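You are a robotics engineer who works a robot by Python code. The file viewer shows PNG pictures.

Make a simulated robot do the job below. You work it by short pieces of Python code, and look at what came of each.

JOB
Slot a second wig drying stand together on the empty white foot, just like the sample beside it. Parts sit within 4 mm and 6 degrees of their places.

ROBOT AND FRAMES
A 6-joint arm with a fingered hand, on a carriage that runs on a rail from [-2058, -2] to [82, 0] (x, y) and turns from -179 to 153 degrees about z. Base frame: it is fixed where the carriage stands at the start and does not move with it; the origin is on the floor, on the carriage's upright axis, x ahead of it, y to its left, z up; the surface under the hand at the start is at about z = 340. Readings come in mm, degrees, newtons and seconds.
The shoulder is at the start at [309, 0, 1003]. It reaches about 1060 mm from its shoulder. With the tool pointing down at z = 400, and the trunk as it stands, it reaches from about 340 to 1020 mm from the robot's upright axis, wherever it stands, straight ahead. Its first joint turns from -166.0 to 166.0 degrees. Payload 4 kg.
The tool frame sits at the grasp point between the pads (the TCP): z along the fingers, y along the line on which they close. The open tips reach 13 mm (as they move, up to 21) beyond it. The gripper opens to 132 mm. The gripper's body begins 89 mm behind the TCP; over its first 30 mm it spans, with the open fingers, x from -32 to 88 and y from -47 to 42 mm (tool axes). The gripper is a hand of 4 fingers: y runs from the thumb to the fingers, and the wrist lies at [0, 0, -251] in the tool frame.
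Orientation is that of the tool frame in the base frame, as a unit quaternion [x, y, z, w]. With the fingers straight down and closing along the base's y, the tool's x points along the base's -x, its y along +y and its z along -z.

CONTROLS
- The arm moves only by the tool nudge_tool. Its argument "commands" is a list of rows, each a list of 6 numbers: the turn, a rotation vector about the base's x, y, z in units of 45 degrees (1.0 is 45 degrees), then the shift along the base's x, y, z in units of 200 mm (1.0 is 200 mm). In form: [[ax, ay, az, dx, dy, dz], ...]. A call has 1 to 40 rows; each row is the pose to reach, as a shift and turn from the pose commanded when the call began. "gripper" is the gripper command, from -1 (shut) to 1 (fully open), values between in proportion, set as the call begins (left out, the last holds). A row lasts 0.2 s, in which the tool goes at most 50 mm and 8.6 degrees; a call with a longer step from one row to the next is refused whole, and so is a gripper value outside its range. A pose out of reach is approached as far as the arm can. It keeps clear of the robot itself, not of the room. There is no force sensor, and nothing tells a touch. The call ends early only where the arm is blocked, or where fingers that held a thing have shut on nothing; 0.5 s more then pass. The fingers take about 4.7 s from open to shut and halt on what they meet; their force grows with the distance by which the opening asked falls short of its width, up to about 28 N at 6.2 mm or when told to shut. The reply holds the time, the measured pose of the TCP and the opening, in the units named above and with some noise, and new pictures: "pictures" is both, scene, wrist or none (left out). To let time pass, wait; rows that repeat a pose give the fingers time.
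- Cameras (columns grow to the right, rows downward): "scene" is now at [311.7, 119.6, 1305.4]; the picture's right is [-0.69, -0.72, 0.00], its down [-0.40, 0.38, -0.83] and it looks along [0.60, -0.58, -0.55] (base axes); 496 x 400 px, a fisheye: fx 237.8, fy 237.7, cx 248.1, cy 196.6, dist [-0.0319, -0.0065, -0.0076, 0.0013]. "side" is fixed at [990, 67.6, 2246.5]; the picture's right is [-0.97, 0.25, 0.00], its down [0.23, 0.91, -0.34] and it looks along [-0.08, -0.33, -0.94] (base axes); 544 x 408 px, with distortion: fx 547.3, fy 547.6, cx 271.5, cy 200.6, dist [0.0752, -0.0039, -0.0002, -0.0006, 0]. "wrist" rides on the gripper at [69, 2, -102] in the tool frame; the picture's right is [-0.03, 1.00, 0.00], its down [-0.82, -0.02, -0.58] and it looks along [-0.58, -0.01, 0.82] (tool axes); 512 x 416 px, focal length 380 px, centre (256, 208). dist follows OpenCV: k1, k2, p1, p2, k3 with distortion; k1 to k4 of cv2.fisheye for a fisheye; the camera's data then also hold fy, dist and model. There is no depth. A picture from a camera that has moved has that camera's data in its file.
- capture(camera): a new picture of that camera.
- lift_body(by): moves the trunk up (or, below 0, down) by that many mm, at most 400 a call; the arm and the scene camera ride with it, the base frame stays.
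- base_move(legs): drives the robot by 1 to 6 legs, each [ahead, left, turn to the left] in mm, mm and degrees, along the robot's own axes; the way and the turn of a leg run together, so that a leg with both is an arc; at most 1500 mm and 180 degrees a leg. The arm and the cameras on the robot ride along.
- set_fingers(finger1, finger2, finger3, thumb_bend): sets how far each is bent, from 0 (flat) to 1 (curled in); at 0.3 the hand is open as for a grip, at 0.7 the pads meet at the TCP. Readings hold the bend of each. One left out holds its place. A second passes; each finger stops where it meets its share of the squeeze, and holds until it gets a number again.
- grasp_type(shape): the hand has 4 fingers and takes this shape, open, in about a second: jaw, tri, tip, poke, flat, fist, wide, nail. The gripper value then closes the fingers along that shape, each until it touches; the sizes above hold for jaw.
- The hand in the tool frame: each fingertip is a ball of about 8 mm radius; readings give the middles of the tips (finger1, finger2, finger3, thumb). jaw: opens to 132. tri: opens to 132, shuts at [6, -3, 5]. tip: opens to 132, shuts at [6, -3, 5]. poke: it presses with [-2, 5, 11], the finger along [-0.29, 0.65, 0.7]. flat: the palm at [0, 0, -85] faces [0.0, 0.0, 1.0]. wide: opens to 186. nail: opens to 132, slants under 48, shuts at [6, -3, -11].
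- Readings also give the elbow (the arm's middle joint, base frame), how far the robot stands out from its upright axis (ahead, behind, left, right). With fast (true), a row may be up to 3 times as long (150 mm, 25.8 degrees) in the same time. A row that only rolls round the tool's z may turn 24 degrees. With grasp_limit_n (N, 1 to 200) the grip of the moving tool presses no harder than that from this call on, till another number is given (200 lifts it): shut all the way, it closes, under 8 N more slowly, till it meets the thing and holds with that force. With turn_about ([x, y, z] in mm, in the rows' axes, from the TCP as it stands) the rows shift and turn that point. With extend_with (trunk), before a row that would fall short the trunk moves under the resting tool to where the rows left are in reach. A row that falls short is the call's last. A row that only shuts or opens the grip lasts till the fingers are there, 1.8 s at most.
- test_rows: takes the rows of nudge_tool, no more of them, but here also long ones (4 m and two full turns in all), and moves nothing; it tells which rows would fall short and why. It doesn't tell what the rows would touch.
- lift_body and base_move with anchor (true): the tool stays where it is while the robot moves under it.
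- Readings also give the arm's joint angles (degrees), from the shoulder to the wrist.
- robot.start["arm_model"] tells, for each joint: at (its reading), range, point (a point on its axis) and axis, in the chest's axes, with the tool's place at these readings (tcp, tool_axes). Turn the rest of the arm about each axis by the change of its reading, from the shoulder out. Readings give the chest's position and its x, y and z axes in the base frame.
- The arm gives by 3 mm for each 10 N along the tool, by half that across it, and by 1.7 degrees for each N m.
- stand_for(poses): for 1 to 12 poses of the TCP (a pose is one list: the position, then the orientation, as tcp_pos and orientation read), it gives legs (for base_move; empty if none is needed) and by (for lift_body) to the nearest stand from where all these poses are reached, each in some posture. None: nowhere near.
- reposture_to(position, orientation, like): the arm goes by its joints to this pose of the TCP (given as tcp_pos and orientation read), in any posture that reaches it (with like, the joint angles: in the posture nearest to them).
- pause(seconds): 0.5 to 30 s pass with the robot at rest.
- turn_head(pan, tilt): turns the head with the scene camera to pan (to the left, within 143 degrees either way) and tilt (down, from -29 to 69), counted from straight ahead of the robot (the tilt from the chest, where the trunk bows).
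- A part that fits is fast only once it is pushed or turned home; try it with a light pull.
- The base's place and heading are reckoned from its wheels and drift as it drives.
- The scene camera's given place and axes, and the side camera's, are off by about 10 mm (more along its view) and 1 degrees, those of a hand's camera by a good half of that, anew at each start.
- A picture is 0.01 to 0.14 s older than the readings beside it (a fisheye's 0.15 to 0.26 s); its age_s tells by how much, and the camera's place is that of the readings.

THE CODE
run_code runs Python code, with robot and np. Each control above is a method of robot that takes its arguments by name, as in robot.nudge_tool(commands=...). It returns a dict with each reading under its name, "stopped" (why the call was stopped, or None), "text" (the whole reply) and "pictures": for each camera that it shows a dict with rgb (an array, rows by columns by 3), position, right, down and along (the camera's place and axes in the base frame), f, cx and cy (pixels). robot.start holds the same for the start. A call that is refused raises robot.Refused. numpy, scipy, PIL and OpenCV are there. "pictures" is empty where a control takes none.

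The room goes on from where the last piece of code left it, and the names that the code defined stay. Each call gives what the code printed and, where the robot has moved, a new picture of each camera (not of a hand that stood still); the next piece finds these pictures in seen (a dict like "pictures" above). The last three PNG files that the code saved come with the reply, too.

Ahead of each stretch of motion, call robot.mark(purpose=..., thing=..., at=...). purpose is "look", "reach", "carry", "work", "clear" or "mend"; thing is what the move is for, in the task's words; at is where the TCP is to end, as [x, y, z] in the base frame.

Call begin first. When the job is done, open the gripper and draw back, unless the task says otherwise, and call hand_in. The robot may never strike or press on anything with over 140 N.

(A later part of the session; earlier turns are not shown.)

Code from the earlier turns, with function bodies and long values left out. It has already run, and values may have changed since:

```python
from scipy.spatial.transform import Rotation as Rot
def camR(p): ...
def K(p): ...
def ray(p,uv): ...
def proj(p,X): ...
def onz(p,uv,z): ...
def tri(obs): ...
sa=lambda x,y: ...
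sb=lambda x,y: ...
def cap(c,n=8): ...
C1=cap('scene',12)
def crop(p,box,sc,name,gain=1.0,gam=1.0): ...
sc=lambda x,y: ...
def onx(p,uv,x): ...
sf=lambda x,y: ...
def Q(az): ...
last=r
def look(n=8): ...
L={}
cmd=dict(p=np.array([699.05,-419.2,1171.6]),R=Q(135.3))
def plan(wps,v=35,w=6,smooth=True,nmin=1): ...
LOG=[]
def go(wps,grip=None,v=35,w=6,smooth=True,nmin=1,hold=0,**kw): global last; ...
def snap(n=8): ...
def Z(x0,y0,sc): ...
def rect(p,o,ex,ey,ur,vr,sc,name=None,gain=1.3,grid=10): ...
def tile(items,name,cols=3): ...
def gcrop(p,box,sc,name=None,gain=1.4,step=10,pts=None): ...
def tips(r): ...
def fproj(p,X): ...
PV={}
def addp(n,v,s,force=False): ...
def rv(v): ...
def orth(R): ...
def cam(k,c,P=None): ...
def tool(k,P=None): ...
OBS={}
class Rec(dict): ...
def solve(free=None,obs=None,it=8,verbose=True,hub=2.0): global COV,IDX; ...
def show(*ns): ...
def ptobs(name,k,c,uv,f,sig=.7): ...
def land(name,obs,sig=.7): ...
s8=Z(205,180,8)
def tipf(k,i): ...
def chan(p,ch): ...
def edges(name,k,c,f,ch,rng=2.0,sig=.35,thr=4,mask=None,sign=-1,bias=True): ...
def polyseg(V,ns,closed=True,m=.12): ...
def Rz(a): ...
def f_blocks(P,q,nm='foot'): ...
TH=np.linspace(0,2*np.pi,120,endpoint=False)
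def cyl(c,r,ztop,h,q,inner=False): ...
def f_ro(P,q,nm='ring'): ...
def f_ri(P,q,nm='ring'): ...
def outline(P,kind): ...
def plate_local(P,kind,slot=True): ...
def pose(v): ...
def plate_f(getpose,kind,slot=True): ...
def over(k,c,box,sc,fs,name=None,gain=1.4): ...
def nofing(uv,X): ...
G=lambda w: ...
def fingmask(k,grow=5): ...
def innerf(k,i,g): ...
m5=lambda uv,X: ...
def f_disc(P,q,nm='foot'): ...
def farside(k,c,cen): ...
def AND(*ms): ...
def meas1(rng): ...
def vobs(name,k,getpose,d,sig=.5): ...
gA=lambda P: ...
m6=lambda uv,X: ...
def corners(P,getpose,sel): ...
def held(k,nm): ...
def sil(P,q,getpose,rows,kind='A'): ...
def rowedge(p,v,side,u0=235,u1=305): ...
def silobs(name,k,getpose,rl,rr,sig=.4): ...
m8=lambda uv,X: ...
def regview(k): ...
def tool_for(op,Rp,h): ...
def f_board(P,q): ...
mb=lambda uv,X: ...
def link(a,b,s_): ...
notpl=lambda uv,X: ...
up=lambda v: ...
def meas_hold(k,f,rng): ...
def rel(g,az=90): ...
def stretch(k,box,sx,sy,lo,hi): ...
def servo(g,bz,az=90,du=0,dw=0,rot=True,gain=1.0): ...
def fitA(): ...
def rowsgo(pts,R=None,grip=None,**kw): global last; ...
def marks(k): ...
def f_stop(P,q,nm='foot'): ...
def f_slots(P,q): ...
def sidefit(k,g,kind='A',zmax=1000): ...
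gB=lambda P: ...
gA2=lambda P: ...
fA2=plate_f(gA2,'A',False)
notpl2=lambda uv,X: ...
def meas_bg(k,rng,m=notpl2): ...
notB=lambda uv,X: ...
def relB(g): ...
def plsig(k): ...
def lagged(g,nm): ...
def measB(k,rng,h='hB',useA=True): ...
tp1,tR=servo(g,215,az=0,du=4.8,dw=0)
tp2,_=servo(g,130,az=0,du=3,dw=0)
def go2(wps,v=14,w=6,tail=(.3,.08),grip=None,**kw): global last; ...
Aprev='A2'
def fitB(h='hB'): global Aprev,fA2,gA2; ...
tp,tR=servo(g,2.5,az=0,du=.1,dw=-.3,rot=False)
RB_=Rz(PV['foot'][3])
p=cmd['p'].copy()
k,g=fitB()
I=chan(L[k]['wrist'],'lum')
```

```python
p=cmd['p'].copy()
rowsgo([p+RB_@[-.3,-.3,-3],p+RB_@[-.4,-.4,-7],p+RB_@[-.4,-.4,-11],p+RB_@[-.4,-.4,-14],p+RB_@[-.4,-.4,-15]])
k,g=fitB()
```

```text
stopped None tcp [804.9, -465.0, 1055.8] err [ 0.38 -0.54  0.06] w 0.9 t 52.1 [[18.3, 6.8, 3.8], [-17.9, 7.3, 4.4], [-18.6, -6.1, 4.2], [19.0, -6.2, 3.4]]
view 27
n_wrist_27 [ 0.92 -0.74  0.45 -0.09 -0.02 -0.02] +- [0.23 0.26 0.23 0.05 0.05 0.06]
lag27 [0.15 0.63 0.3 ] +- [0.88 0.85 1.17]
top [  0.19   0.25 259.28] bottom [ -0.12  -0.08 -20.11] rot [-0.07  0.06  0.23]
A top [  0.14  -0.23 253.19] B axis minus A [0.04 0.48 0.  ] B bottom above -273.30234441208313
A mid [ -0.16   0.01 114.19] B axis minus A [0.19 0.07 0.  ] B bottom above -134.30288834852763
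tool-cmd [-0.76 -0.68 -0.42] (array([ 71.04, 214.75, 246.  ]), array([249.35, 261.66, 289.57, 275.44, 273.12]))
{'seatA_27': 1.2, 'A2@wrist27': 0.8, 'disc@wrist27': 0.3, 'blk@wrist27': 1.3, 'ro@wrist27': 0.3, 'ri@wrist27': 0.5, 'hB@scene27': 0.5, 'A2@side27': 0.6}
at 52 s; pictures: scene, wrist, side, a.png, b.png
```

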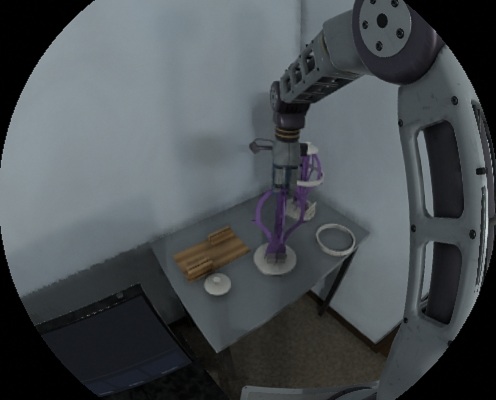

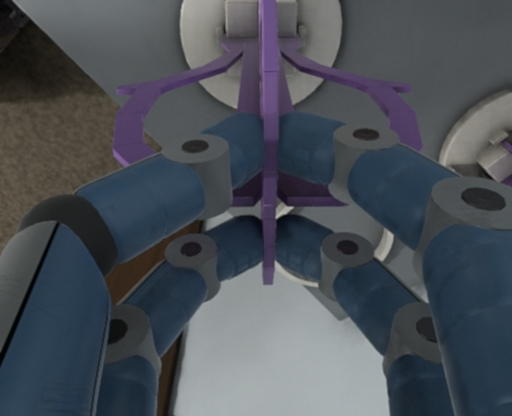

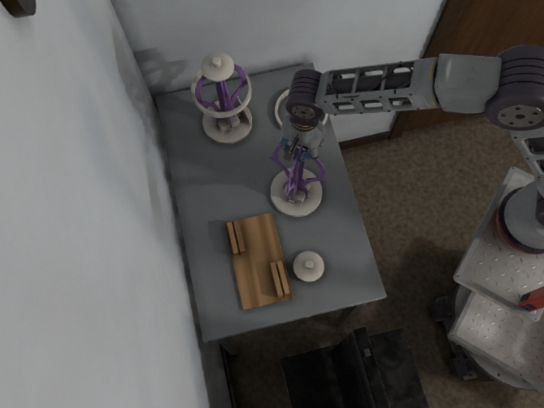

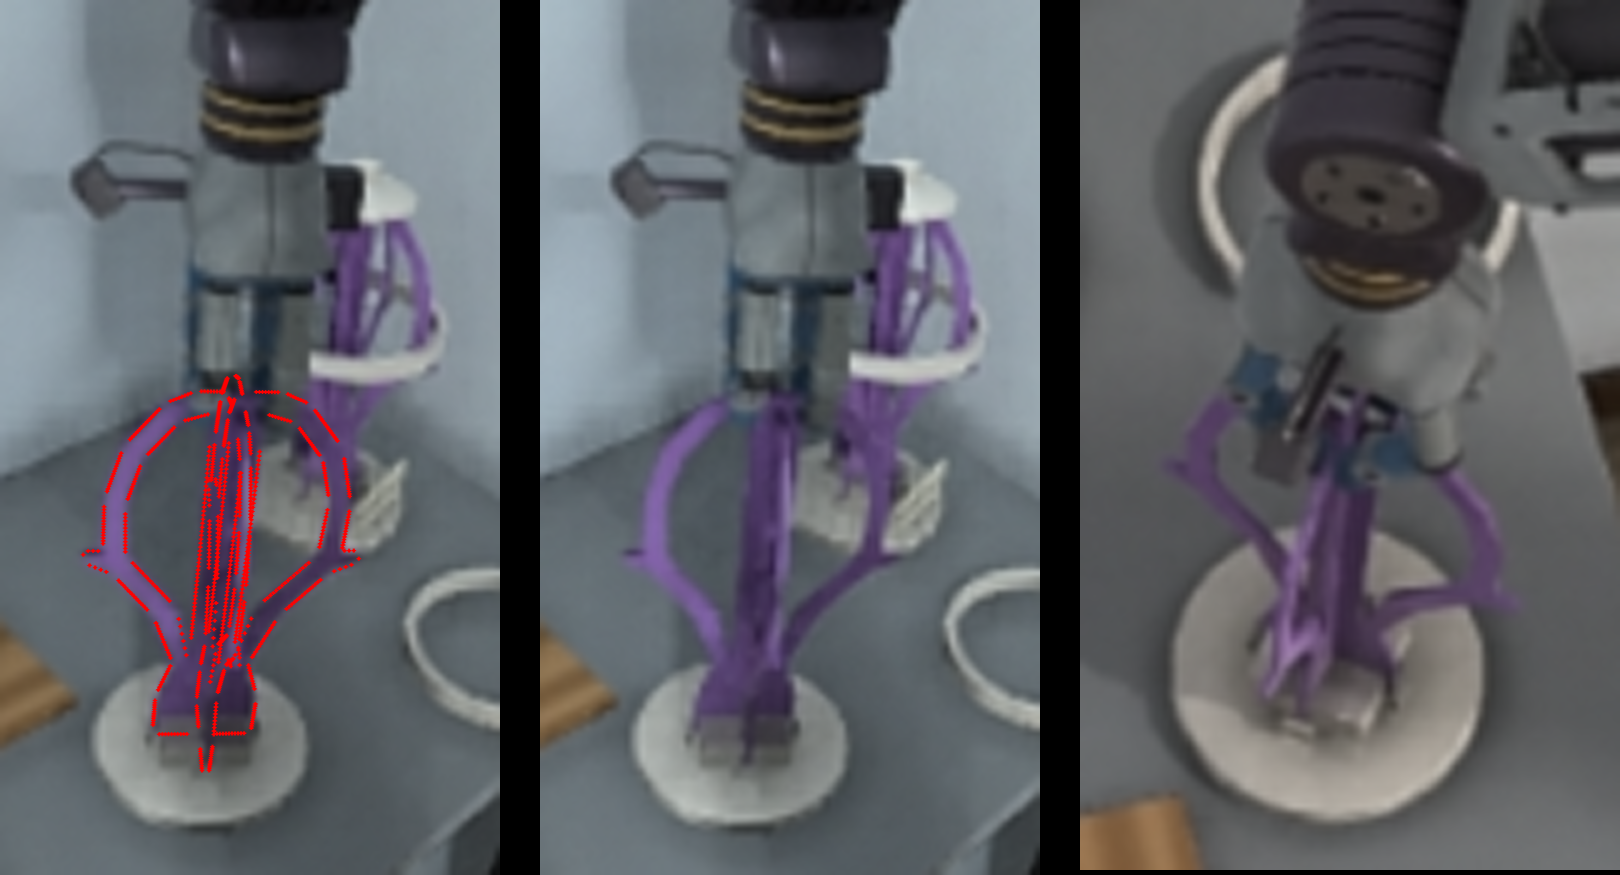

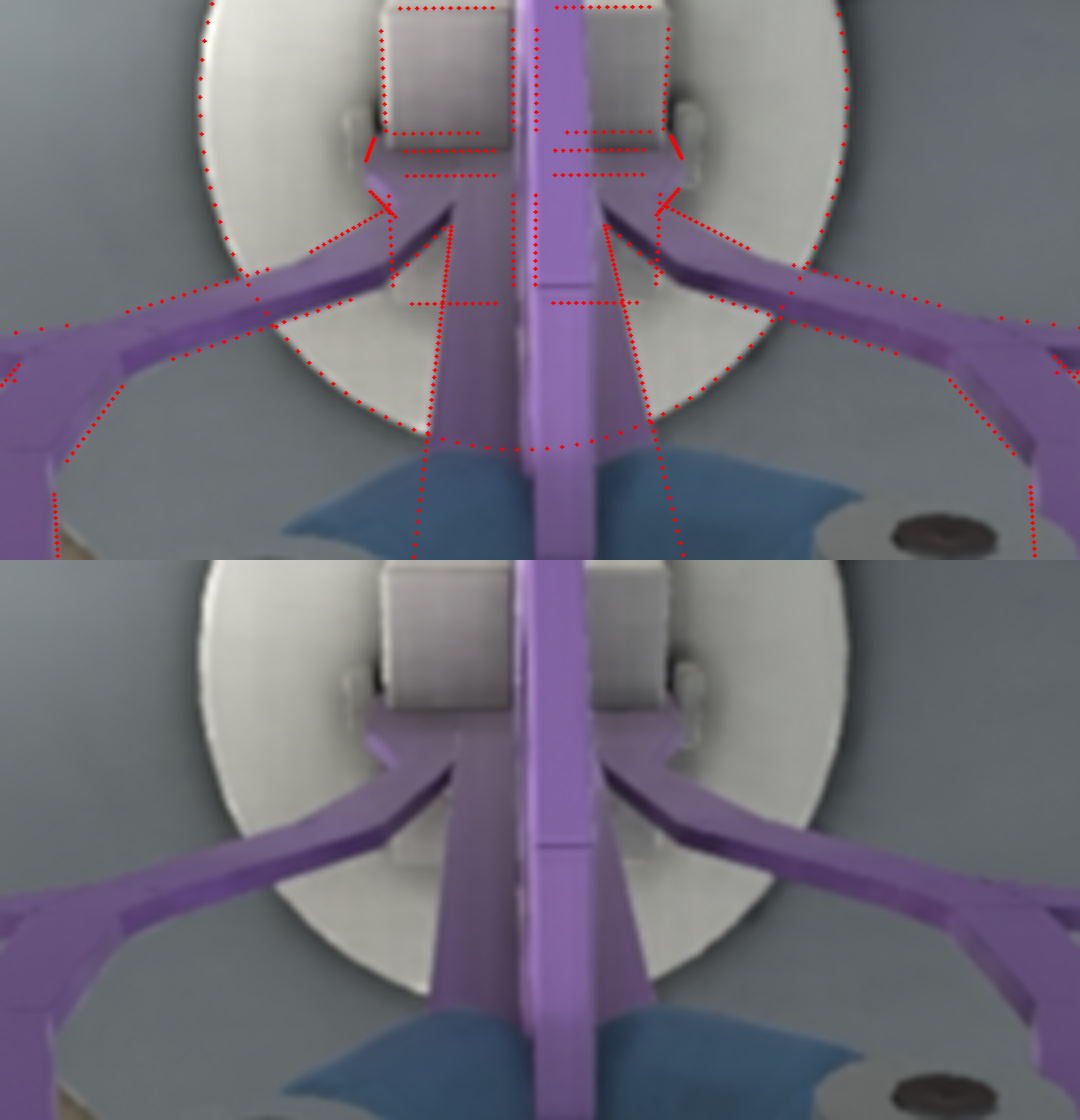

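```python
p=cmd['p'].copy()
rowsgo([p+[0,0,-4],p+[0,0,-8],p+[0,0,-10.5],p+[0,0,-11.5]])
k,g=fitB();crop(L[k]['wrist'],(180,100,360,300),5,'b.png',1.6);
```

```text
stopped None tcp [806.3, -465.0, 1048.2] err [ 1.78 -0.54  3.96] w 0.9 t 53.0 [[18.3, 6.8, 3.8], [-17.9, 7.3, 4.4], [-18.6, -6.1, 4.2], [19.0, -6.2, 3.4]]
view 28
n_wrist_28 [-0.55 -0.61  0.28  0.04  0.12 -0.05] +- [0.22 0.24 0.22 0.05 0.05 0.06]
lag28 [-1.32  1.19  0.32] +- [0.88 0.84 1.18]
top [  0.99   0.57 252.79] bottom [  0.86  -1.55 -26.6 ] rot [-0.44  0.03  0.14]
A top [  1.04   0.18 253.04] B axis minus A [-0.05  0.4   0.  ] B bottom above -279.64293045765396
A mid [  0.51   0.19 114.04] B axis minus A [ 0.41 -0.68  0.  ] B bottom above -140.64392251850268
tool-cmd [-0.51  0.13  4.58] (array([ 72.07, 206.09, 246.93]), array([251.46, 261.63, 291.32, 277.44, 273.31]))
{'seatA_28': 0.5, 'A2@wrist28': 0.8, 'disc@wrist28': 0.2, 'blk@wrist28': 1.0, 'ro@wrist28': 0.2, 'ri@wrist28': 0.5, 'hB@scene28': 0.5, 'A2@side28': 0.6}
at 53 s; pictures: scene, wrist, side, a.png, b.png
```

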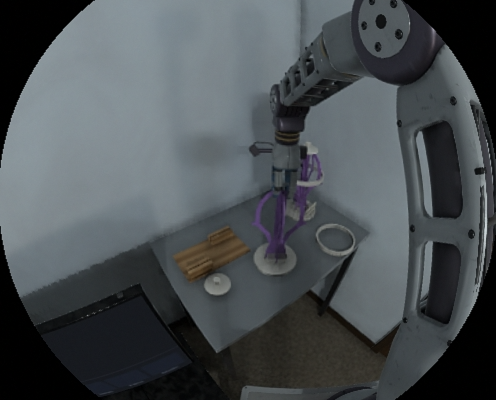

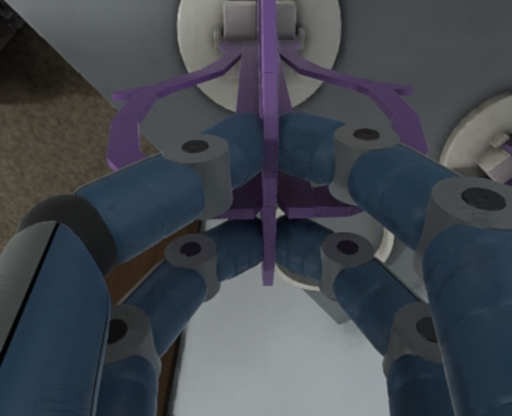

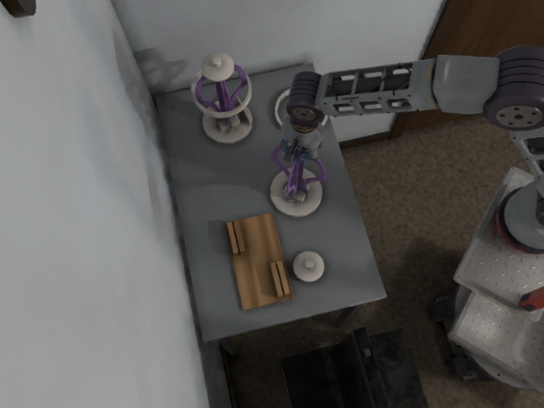

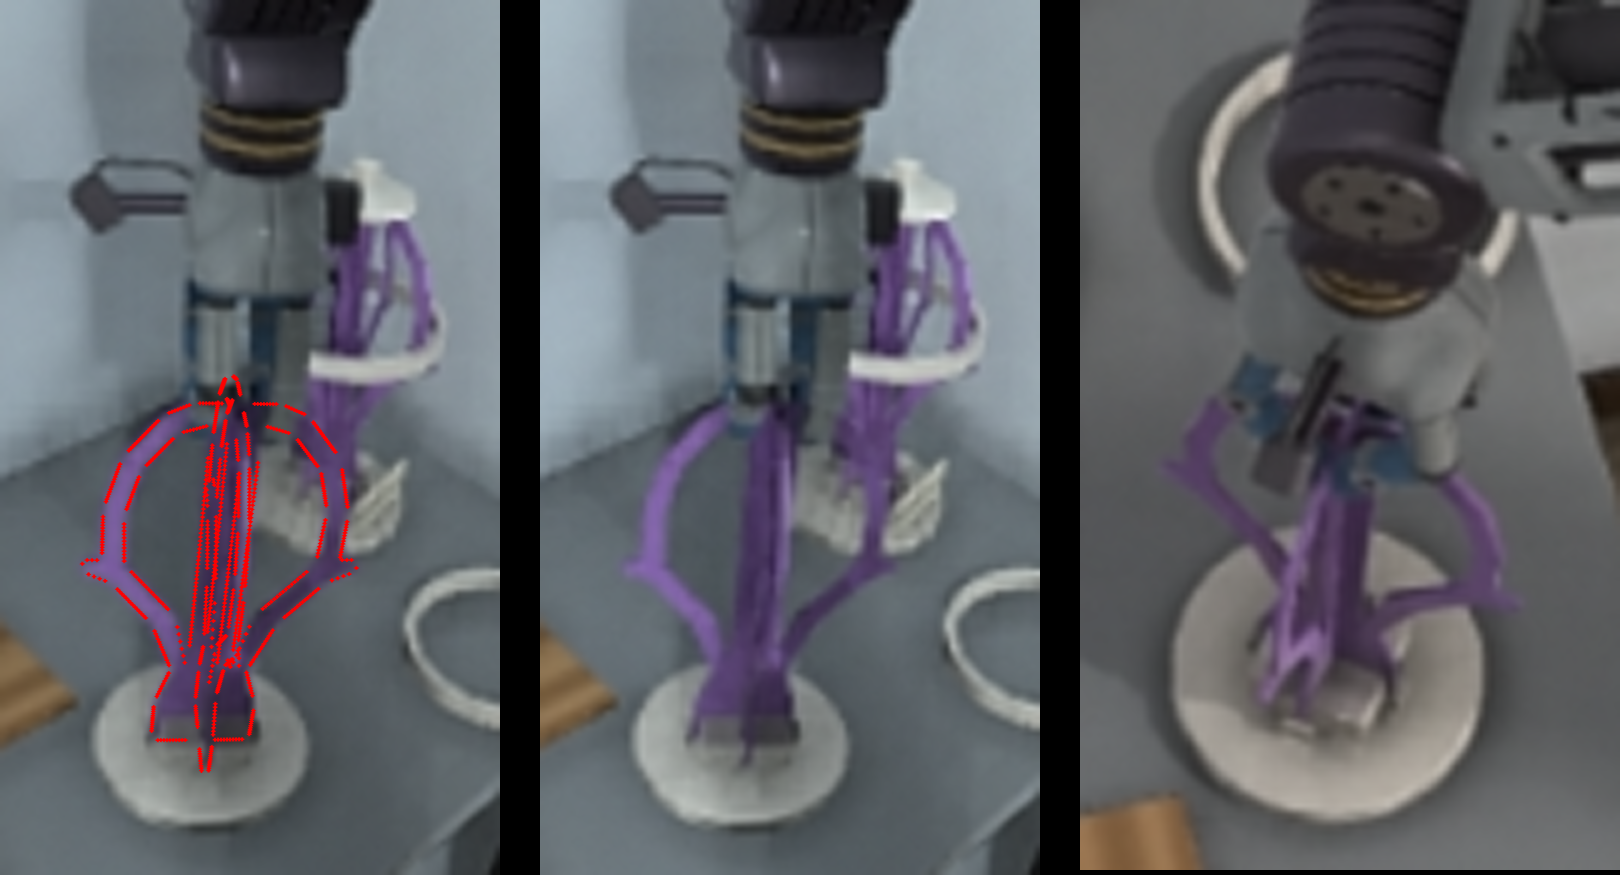

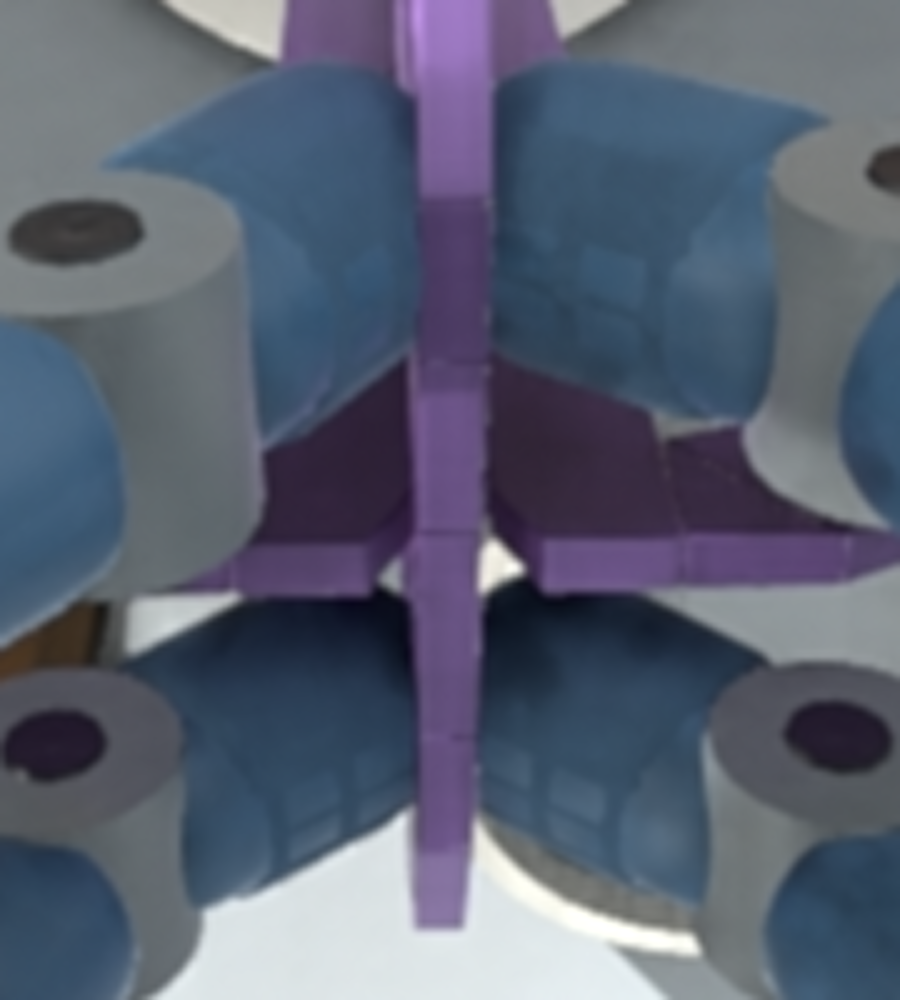

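```python
q=cam(21,'wrist');o,R=tool(21)
def intool(uv,x):
    d=R.T@ray(q,uv);c=R.T@(q['position']-o);return c+d*(x-c[0])/d[0]
for uv,x in[((195,146),27.5),((366,133),27.5),((191,249),-8.5),((347,247),-8.5),((117,331),-7.5),((430,330),-7.5),((482,199),28.5)]: print(uv,intool(uv,x))
o9,R9=tool(12)
a=rect(cam(12,'scene'),o9+R9[:,0]*27,-R9[:,1],-R9[:,2],(-80,80),(-20,160),3.5,gain=1.6)
o9,R9=tool(21)
b=rect(cam(21,'scene'),o9-R9[:,1]*40,-R9[:,0],-R9[:,2],(-100,60),(-20,160),3.5,gain=1.6)
tile([a,b],'a.png',2)
tile([crop(L[4]['scene'],(280,135,335,200),9,None,1.3),crop(L[4]['scene'],(195,262,245,305),11,None,1.3),crop(L[19]['wrist'],(118,0,228,110),5,None,1.1),crop(L[21]['wrist'],(400,90,512,200),5,None,1.2),crop(L[4]['wrist'],(70,340,200,416),4.3,None,1.2),crop(C1,(198,208,240,242),13,None,1.6)],'b.png',3)
print(PV['ring'],PV['ringd'],PV['capk'],PV['sknob'],PV['tc1'],PV['tc2'],PV['board'])
```

```text
(195, 146) [ 27.5  -17.29 -15.73]
(366, 133) [ 27.5   24.79 -10.2 ]
(191, 249) [ -8.5  -23.46 -11.56]
(347, 247) [ -8.5   23.65 -11.55]
(117, 331) [ -7.5  -36.2  -42.12]
(430, 330) [ -7.5   36.99 -42.41]
(482, 199) [ 28.5  38.  -42.2]
[ 722.32 -714.08  778.47] [80.71 73.08 16.16] [ 826.36 -243.73  805.15] [ 947.82 -733.01 1084.48] [ 641.57 -120.08  752.93] [ 643.64 -876.89  757.04] [ 886.53 -423.03  767.76    0.08  140.12  249.89    3.34]
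at 53 s; pictures: a.png, b.png
```

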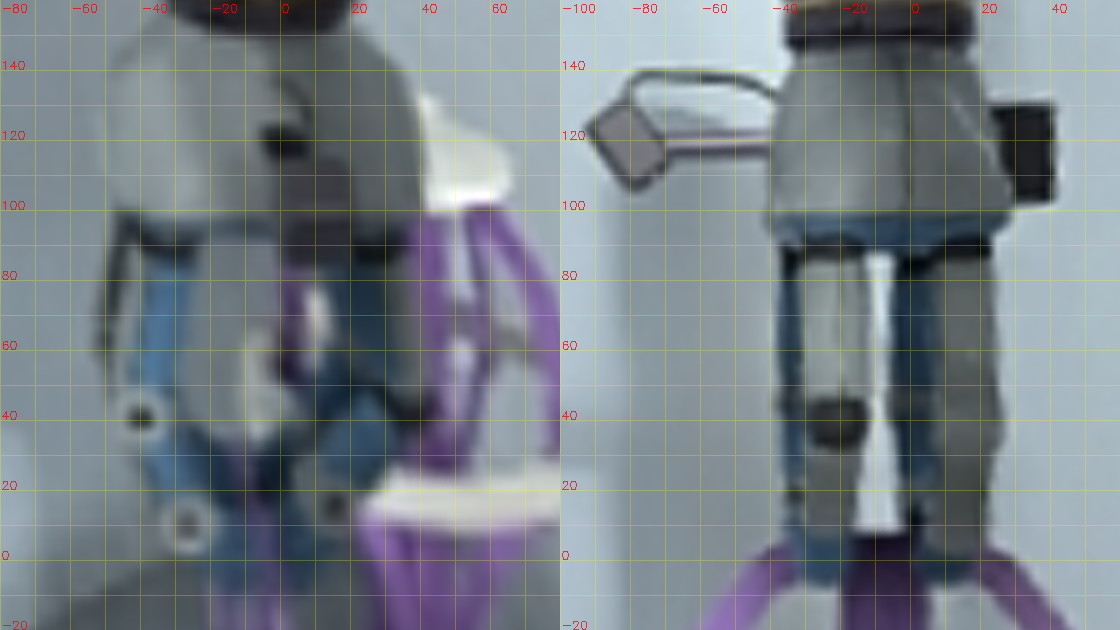

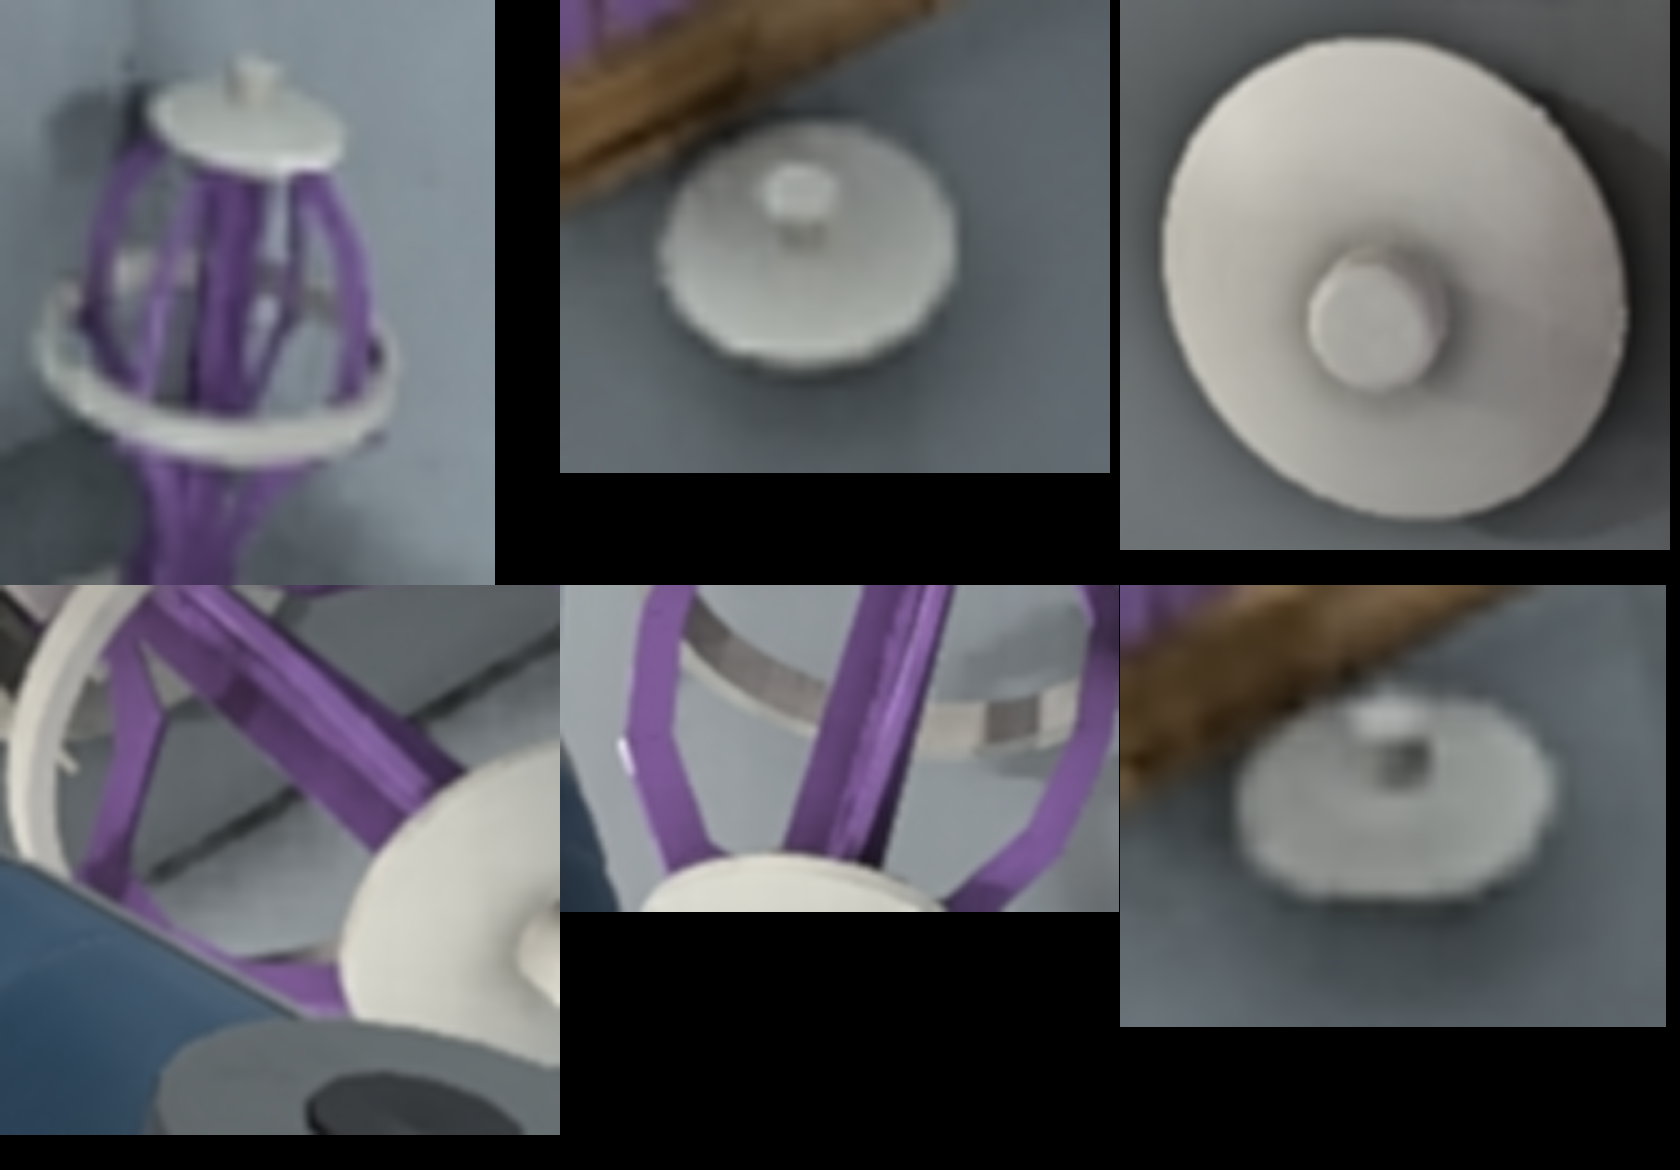

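```python
addp('cap',[826.3,-243.7,778],[10,10,15]);addp('capd',[45,10,27,10],[4,2,8,4])  # rim R, knob R, knob top above rim, dome half height
def ellsil(c,a,b,q,R=np.eye(3)):
    S=np.array([a,a,b]);e=(q['position']-c)@R/S;d=np.linalg.norm(e);e/=d;u=np.cross(e,[.3,.9,.1]);u/=np.linalg.norm(u);v=np.cross(e,u)
    n=np.outer(np.cos(TH),u)+np.outer(np.sin(TH),v);t=np.outer(-np.sin(TH),u)+np.outer(np.cos(TH),v)
    return c+((e/d+n*np.sqrt(1-1/d**2))*S)@R.T,(t*S/a)@R.T,(n*S/a)@R.T
def f_cap(P,q,nm='cap'): return ellsil(P[nm],P['capd'][0],P['capd'][3],q)
def f_knob(P,q,nm='cap'): return cyl(P[nm],P['capd'][1],P[nm][2]+P['capd'][2],0,q)
addp('scap',[947.8,-733,1057],[10,10,15]);PV['sring'][:]=[948,-733,954]
f_scap=lambda P,q:f_cap(P,q,'scap');f_sknob=lambda P,q:f_knob(P,q,'scap');f_sro=lambda P,q:f_ro(P,q,'sring');f_sri=lambda P,q:f_ri(P,q,'sring')
kt=lambda nm:(lambda P:P[nm]+[0,0,P['capd'][2]])
ptobs('kt',3,'side',s8(835,672),kt('cap'),.4);ptobs('kt',4,'scene',Z(195,262,11)(240,190),kt('cap'),.4);ptobs('kt',19,'wrist',Z(118,0,5)(251,325),kt('cap'),.4)
ptobs('skt',3,'side',Z(180,45,10)(368,158),kt('scap'),.4);ptobs('skt',4,'scene',Z(280,135,9)(258,68),kt('scap'),.5)
for rng in(4,3,2,1.5):
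    for kk in(18,19,20,3): edges('cap',kk,'wrist',f_cap,'lum',rng,.4,thr=10)
    for c in('side','scene'):
        edges('cap',4,c,f_cap,'lum',min(rng,2),.4,thr=8);edges('scap',4,c,f_scap,'g',min(rng,2),.4,thr=8)
    for kk in(21,22): edges('scap',kk,'wrist',f_scap,'g',rng,.4,thr=10,mask=up(170))
    for kk,c in((4,'side'),(4,'scene'),(3,'wrist'),(4,'wrist'),(5,'wrist'),(21,'wrist')):
        for n_,ff in(('sro',f_sro),('sri',f_sri)): edges(n_,kk,c,ff,'g',min(rng,2.5),.7,thr=12,mask=(up(145) if kk==21 else None))
    solve(['cap','capd','scap','sring'],verbose=rng==1.5)
show('cap','capd','scap','sring')
addp('table',[643,0,760],[10,2,10])
def f_tab(P,q):
    y=np.linspace(-870,-130,150);T=P['table'];X=np.c_[T[0]+np.radians(T[1])*(y+714),y,0*y+T[2]];return X,np.tile([0,1.,0],(150,1)),np.tile([-1.,0,0],(150,1))
for rng in(3,2):
    for kk,c in((3,'wrist'),(4,'wrist'),(18,'wrist'),(20,'wrist'),(21,'wrist'),(24,'wrist'),(21,'side')): edges('tab',kk,c,f_tab,'lum',rng,.5,thr=8,sign=0,bias=False,mask=(up(110) if c=='wrist' else None))
    solve(['table'],verbose=rng==2)
show('table')
tile([over(4,'scene',(280,135,335,200),9,[f_scap,f_sknob,f_sro]),over(4,'scene',(195,262,245,305),11,[f_cap,f_knob]),over(19,'wrist',(118,0,228,110),5,[f_cap,f_knob],gain=1.1),over(21,'wrist',(400,90,512,200),5,[f_scap,f_sknob,f_sro],gain=1.2),over(4,'wrist',(80,380,170,416),6.3,[f_scap],gain=1.1),stretch(4,(80,380,170,416),6.3,12,130,200)],'b.png',3)
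```

```text
{'kt@side3': 0.4, 'kt@scene4': 0.7, 'kt@wrist19': 1.8, 'skt@side3': 0.9, 'skt@scene4': 0.9, 'cap@wrist18': 0.4, 'cap@wrist19': 0.4, 'cap@wrist20': 0.7, 'cap@wrist3': 0.5, 'cap@side4': 0.3, 'scap@side4': 0.6, 'cap@scene4': 0.4, 'scap@scene4': 0.6, 'scap@wrist21': 0.4, 'scap@wrist22': 0.3, 'sro@side4': 0.6, 'sri@side4': 0.5, 'sro@scene4': 0.3, 'sri@scene4': 0.7, 'sro@wrist3': 0.4, 'sri@wrist3': 0.5, 'sro@wrist4': 0.4, 'sri@wrist4': 0.5, 'sro@wrist5': 0.3, 'sri@wrist5': 0.7, 'sro@wrist21': 0.4, 'sri@wrist21': 0.6}
cap [ 826.29 -244.79  776.09] +- [0.04 0.04 0.19]
capd [42.29 10.   24.85 11.19] +- [0.03 2.   0.84 0.85]
scap [ 948.6  -736.49 1055.59] +- [0.15 0.37 0.47]
sring [ 948.39 -736.7   954.5 ] +- [0.08 0.14 0.14]
{'tab@wrist3': 1.2, 'tab@wrist4': 0.7, 'tab@wrist18': 0.4, 'tab@wrist20': 0.3, 'tab@wrist21': 0.3, 'tab@wrist24': 0.5, 'tab@side21': 1.1}
table [642.72  -0.17 759.1 ] +- [0.11 0.03 0.33]
at 53 s; pictures: b.png
```

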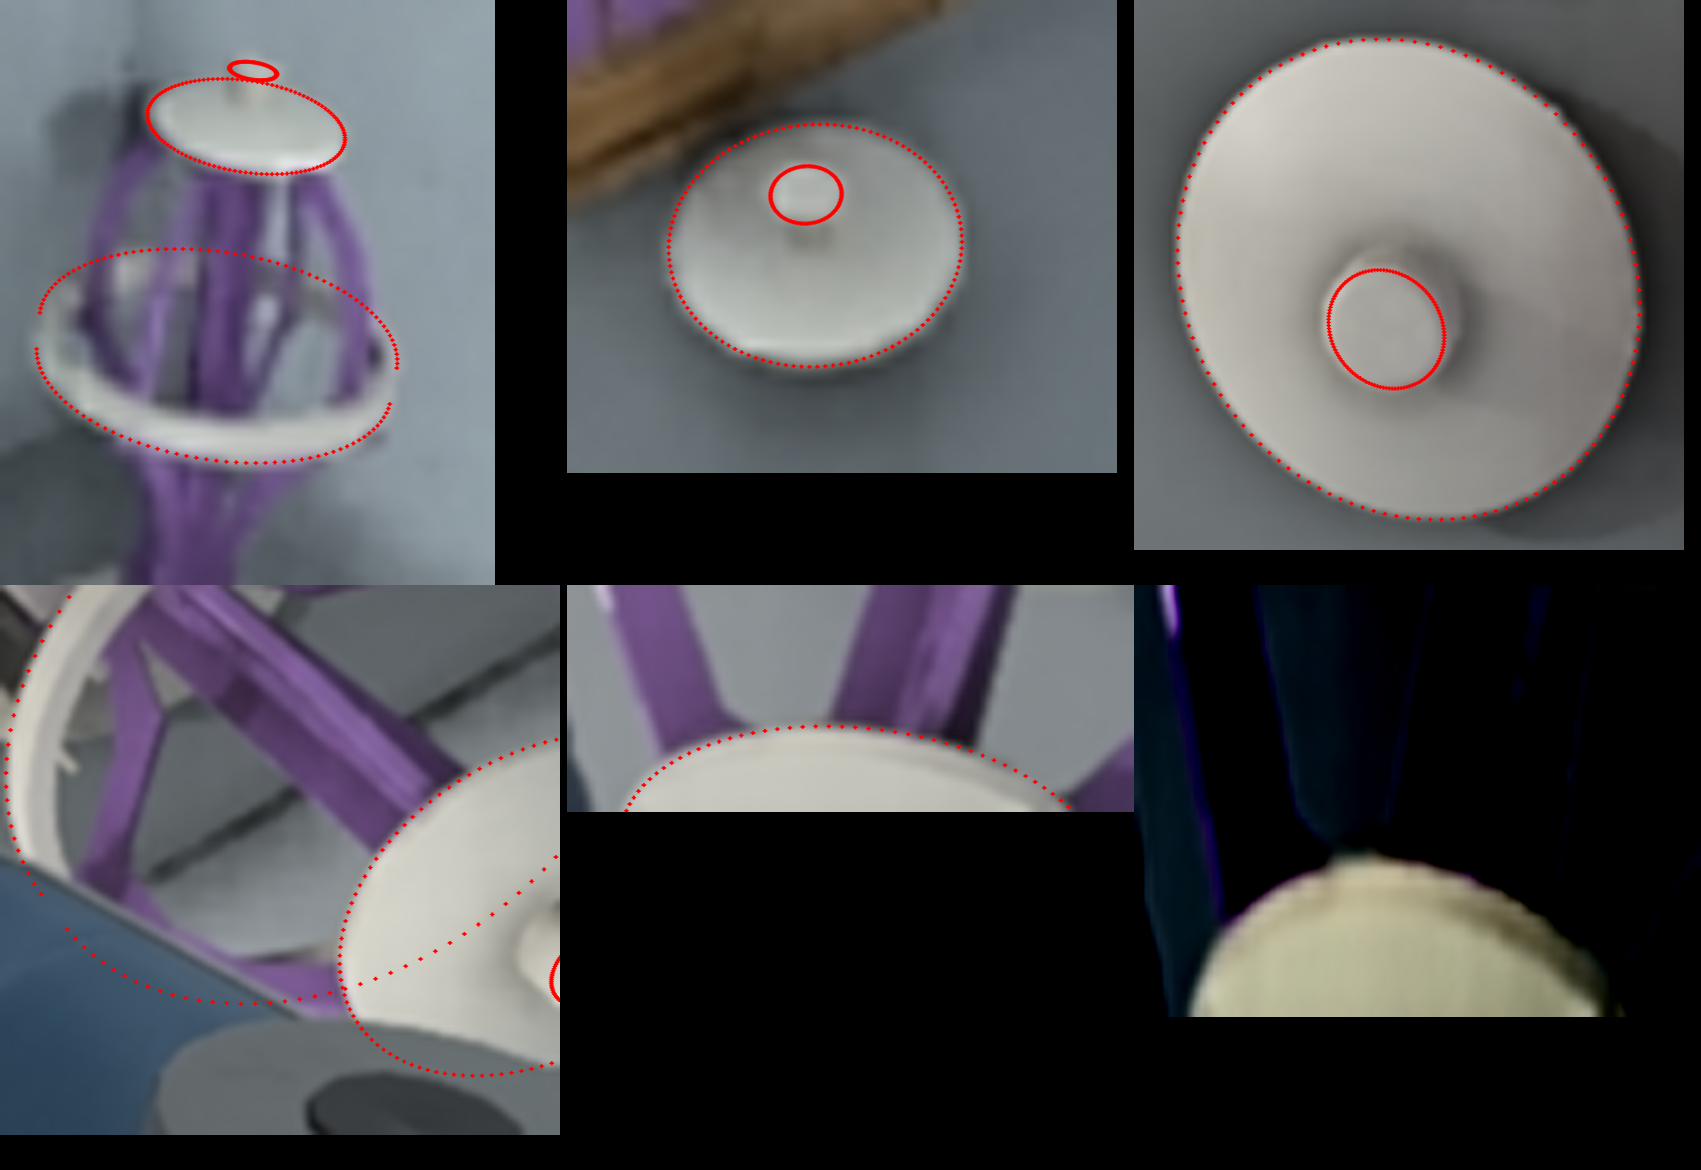

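```python
def QT(az,tx=0,ty=0): return Q(az)*Rot.from_euler('xy',[tx,ty],degrees=True)
Rr=QT(90,-11);print(Rr.as_matrix())
mid=np.array([PV['ring'][0]-74.7,PV['ring'][1],771]);tr=mid-Rr.apply([0,0,5]);pre=tr+[-3,0,38]
wp=[([745,-590,1075],QT(66,-3)),([665,-690,930],QT(84,-9)),(pre,Rr)]
print(robot.test_rows(commands=plan([([804,-465,1090],None)]+wp+[(tr,Rr)])[0].tolist())['text'])
robot.mark(purpose='clear',thing='crossed plates',at=[804,-465,1090])
p=cmd['p'].copy();rowsgo([p+RB_@[-.3,0,2.5],p+RB_@[-.6,-.2,4.5]])
p=cmd['p'].copy()
rowsgo([p+[0,0,.3],p+[0,0,1],p+[0,0,4],p+[0,0,14],p+[0,0,27],p+[0,0,37],p+[0,0,40]],grip=G(30))
k=snap();regview(k);kX=k
crop(L[k]['wrist'],(90,0,450,260),3,'a.png',1.4)
robot.mark(purpose='reach',thing='white ring',at=[float(x) for x in tr.round()])
go2(wp,v=32,w=6)
k=snap();regview(k)
over(k,'wrist',(0,0,512,416),2.3,[f_ro,f_ri,f_tab],'b.png',1.2);
```

```text
[[ 0.    0.98  0.19]
 [ 1.    0.    0.  ]
 [ 0.    0.19 -0.98]]
every row is in reach
fingertips at the last pose, as now bent (base frame): [[654.0, -696.0, 773.0], [654.0, -732.0, 773.0], [641.0, -732.0, 770.0], [642.0, -695.0, 770.0]]
stopped None tcp [805.8, -465.7, 1049.3] err [ 1.49 -0.64  0.56] w 0.9 t 53.6 [[18.3, 6.8, 3.8], [-17.9, 7.3, 4.4], [-18.6, -6.1, 4.2], [19.0, -6.2, 3.4]]
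stopped None tcp [803.8, -464.5, 1088.7] err [-0.51  0.56 -0.04] w 29.5 t 56.4 [[17.8, 23.4, 4.6], [-18.4, 21.9, 4.9], [-18.6, -23.8, 5.4], [18.6, -23.7, 5.4]]
view 29
rows 20 stopped None tcp [644.3, -715.3, 816.1] err [ 0.63 -1.22  2.19] w 29.6 chest [275.4, -193.7, 1103.6] t 60.7
view 30
at 61 s; pictures: scene, wrist, side, a.png, b.png
```

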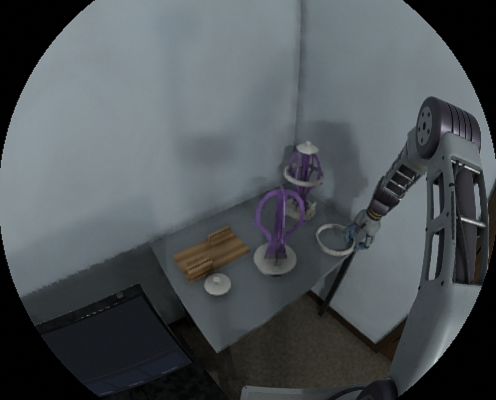

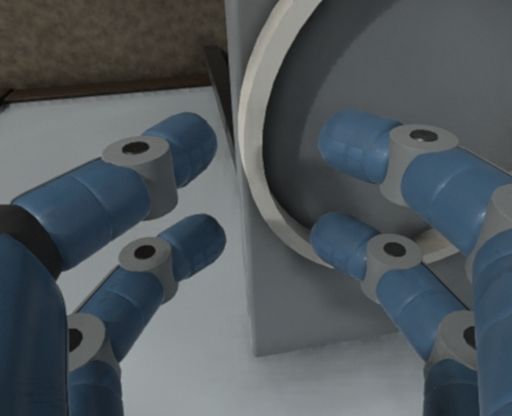

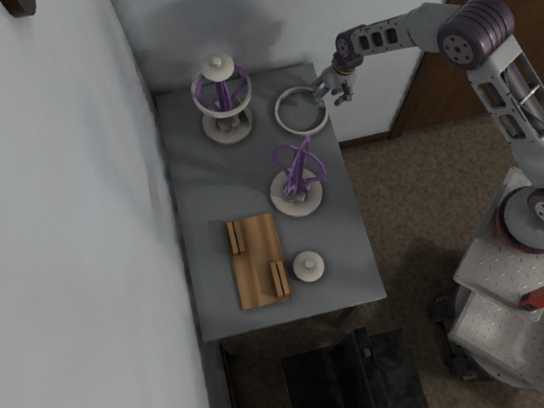

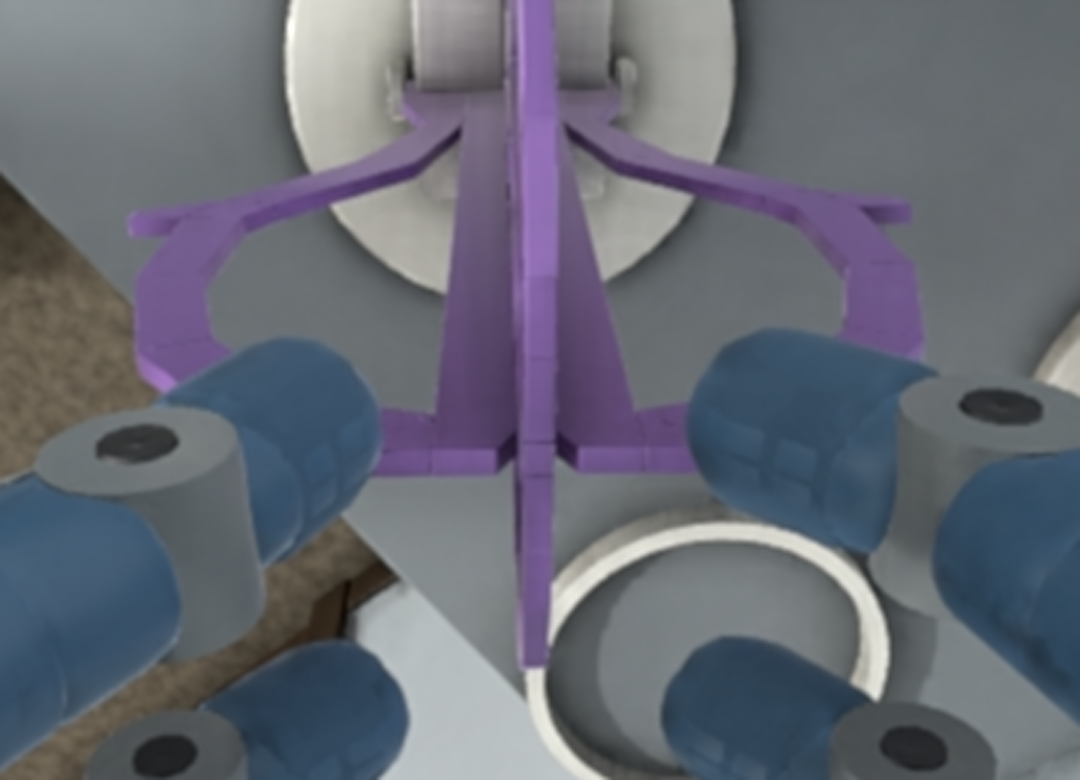

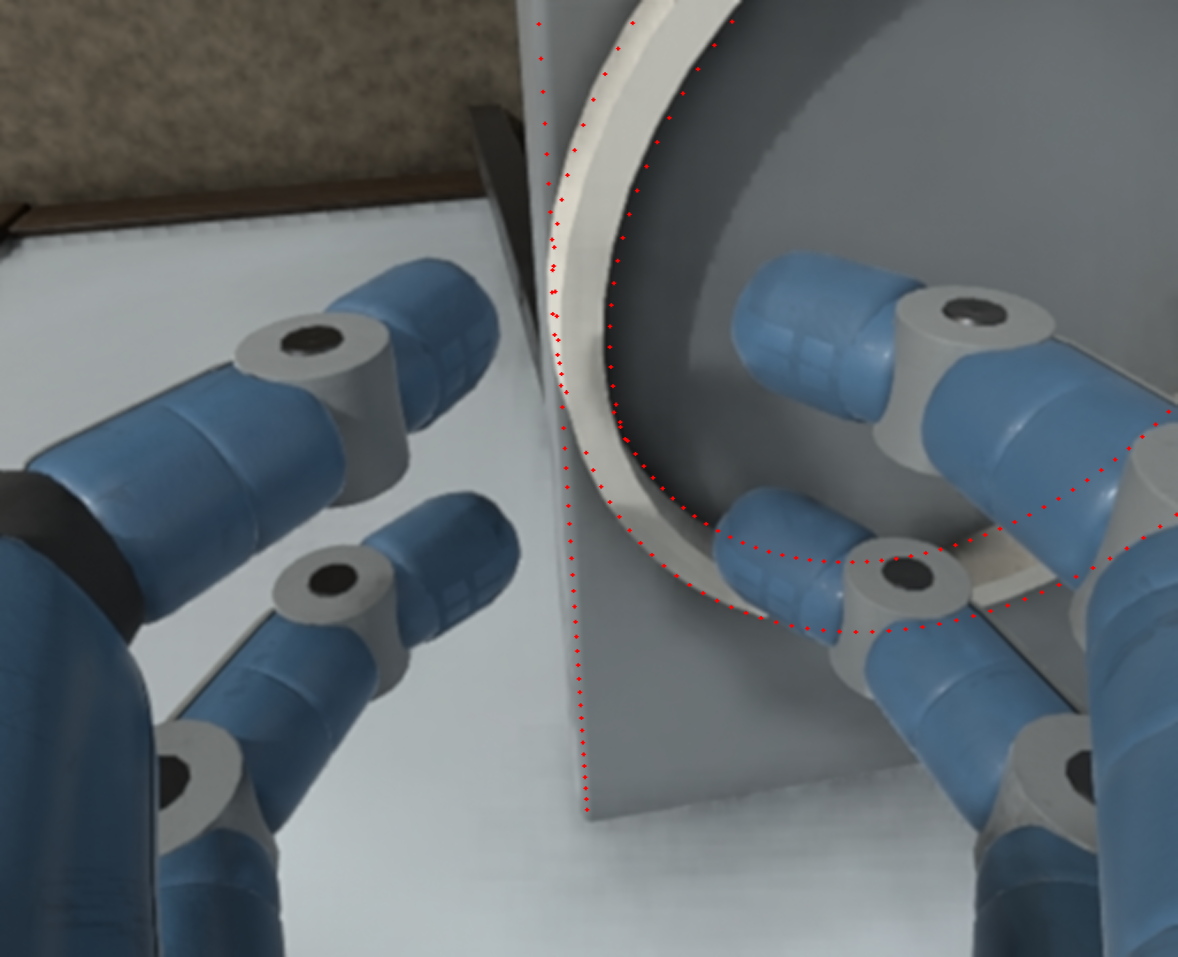

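```python
f_rot=lambda P,q:cyl(P['ring'],P['ringd'][0],P['ring'][2],0,q);f_rit=lambda P,q:cyl(P['ring'],P['ringd'][1],P['ring'][2],0,q,True)
m30=lambda uv,X:(uv[:,0]<305)|((uv[:,1]<30))|((uv[:,0]>420)&(uv[:,0]<452)&(uv[:,1]>222)&(uv[:,1]<268)&(uv[:,1]>uv[:,0]-205))
for rng in(4,2,1.5):
    for n_,ff in(('ro',f_ro),('ri',f_ri)): edges(n_,30,'wrist',ff,'lum',rng,.5,thr=8,mask=m30)
    if rng<4:
        for n_,ff in(('rot',f_rot),('rit',f_rit)): edges(n_,30,'wrist',ff,'lum',rng,.7,thr=4,mask=m30,sign=0,bias=False)
    solve(['ring','ringd','n_wrist_30','sring'],verbose=False)
show('ring','ringd','n_wrist_30','sring');o,R=tool(30);print(o-cmd['p'],o-PV['ring'],{o_:round(float(np.sqrt(np.mean(OBS[o_](PV)**2))),1) for o_ in OBS if o_.endswith('30')})
for o_ in [o for o in OBS if o.startswith('hB@scene2') and int(o[-2:])>23]: del OBS[o_]
solve(verbose=False,it=3)
show('wrist','foot','ring','ringd','n_wrist_30','sring','table','cap','scap','capd','board','A_28');o,R=tool(30);print(o-cmd['p'],o-PV['ring'])
```

```text
ring [ 722.3  -714.47  778.1 ] +- [0.04 0.19 0.29]
ringd [80.76 73.24 16.49] +- [0.06 0.05 0.11]
n_wrist_30 [ 0.5   0.29  1.93  0.07 -0.06  0.01] +- [0.12 0.28 0.38 0.12 0.1  0.15]
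sring [ 948.42 -736.87  954.63] +- [0.09 0.16 0.15]
[-0.24  0.09  3.24] [-78.87   0.49  39.06] {'ro@wrist30': 0.3, 'ri@wrist30': 0.7, 'rot@wrist30': 0.4, 'rit@wrist30': 0.2}
wrist [-2.35  1.1   2.99 -0.74  0.79  0.35] +- [0.19 0.29 0.37 0.04 0.06 0.08]
foot [ 803.68 -466.15  799.05   52.15] +- [0.27 0.33 0.45 0.09]
ring [ 722.1  -714.49  778.29] +- [0.5  0.53 0.55]
ringd [80.84 73.31 16.33] +- [0.12 0.11 0.13]
n_wrist_30 [ 0.22  0.28  1.61  0.05 -0.06  0.01] +- [0.55 0.55 0.53 0.13 0.1  0.15]
sring [ 948.37 -737.    954.95] +- [0.54 0.54 0.39]
table [642.2   -0.12 758.72] +- [0.56 0.09 0.64]
cap [ 826.57 -244.38  776.29] +- [0.4  0.43 0.53]
scap [ 948.32 -736.81 1055.96] +- [0.55 0.69 0.65]
capd [42.27 10.   24.97 11.75] +- [0.07 2.   0.84 0.99]
board [ 886.71 -422.76  768.11    0.03  140.18  250.28    3.75] +- [0.32 0.37 0.52 0.09 0.33 0.53 0.48]
A_28 [ 804.06 -465.2  1052.17    0.21    0.01  142.66] +- [0.34 0.4  0.18 0.07 0.07 0.1 ]
[-0.52  0.08  2.93] [-78.95   0.49  38.55]
at 61 s; pictures: none, as the robot has not moved
```

```python
mid=np.array([PV['ring'][0]-74.9,PV['ring'][1],PV['ring'][2]-7]);tr=mid-Rr.apply([0,0,5])
go2([(tr-[-.3,0,1.3],Rr)],v=14,grip=G(20),tail=(.25,))
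k=snap();regview(k);PV[f'n_wrist_{k}'][:]=PV[f'n_wrist_{k-1}']*.5
fm=fingmask(k,6);m31=AND(fm,lambda uv,X:(uv[:,0]<330)&~((uv[:,1]>108)&(uv[:,1]<185)&(uv[:,0]>290)))
for rng in(5,3,1.5):
    for n_,ff in(('ro',f_ro),('ri',f_ri)): edges(n_,k,'wrist',ff,'lum',rng,.5,thr=8,mask=m31)
    solve([f'n_wrist_{k}'],verbose=rng<2)
show(f'n_wrist_{k}');o,R=tool(k);T=o+np.array(last['fingertips'])@R.T-PV['ring'];print(o-cmd['p'],np.c_[np.hypot(T[:,0],T[:,1]),T[:,2]])
over(k,'wrist',(0,0,512,416),2.3,[f_ro,f_ri,f_tab],'b.png',1.2);
```

```text
rows 5 stopped None tcp [646.9, -715.1, 776.1] err [ 0.36 -0.61  1.21] w 19.8 chest [275.4, -193.7, 1103.6] t 62.2
view 31
{'ro@wrist31': 0.4, 'ri@wrist31': 0.5}
n_wrist_31 [ 0.05 -0.05  0.85  0.21  0.02 -0.  ] +- [0.05 0.25 0.25 0.11 0.13 0.15]
[-0.02  1.53  1.56] [[ 60.02  -3.9 ]
 [ 58.79  -3.81]
 [ 93.65  -9.75]
 [ 94.99 -11.48]]
at 62 s; pictures: scene, wrist, side, b.png
```

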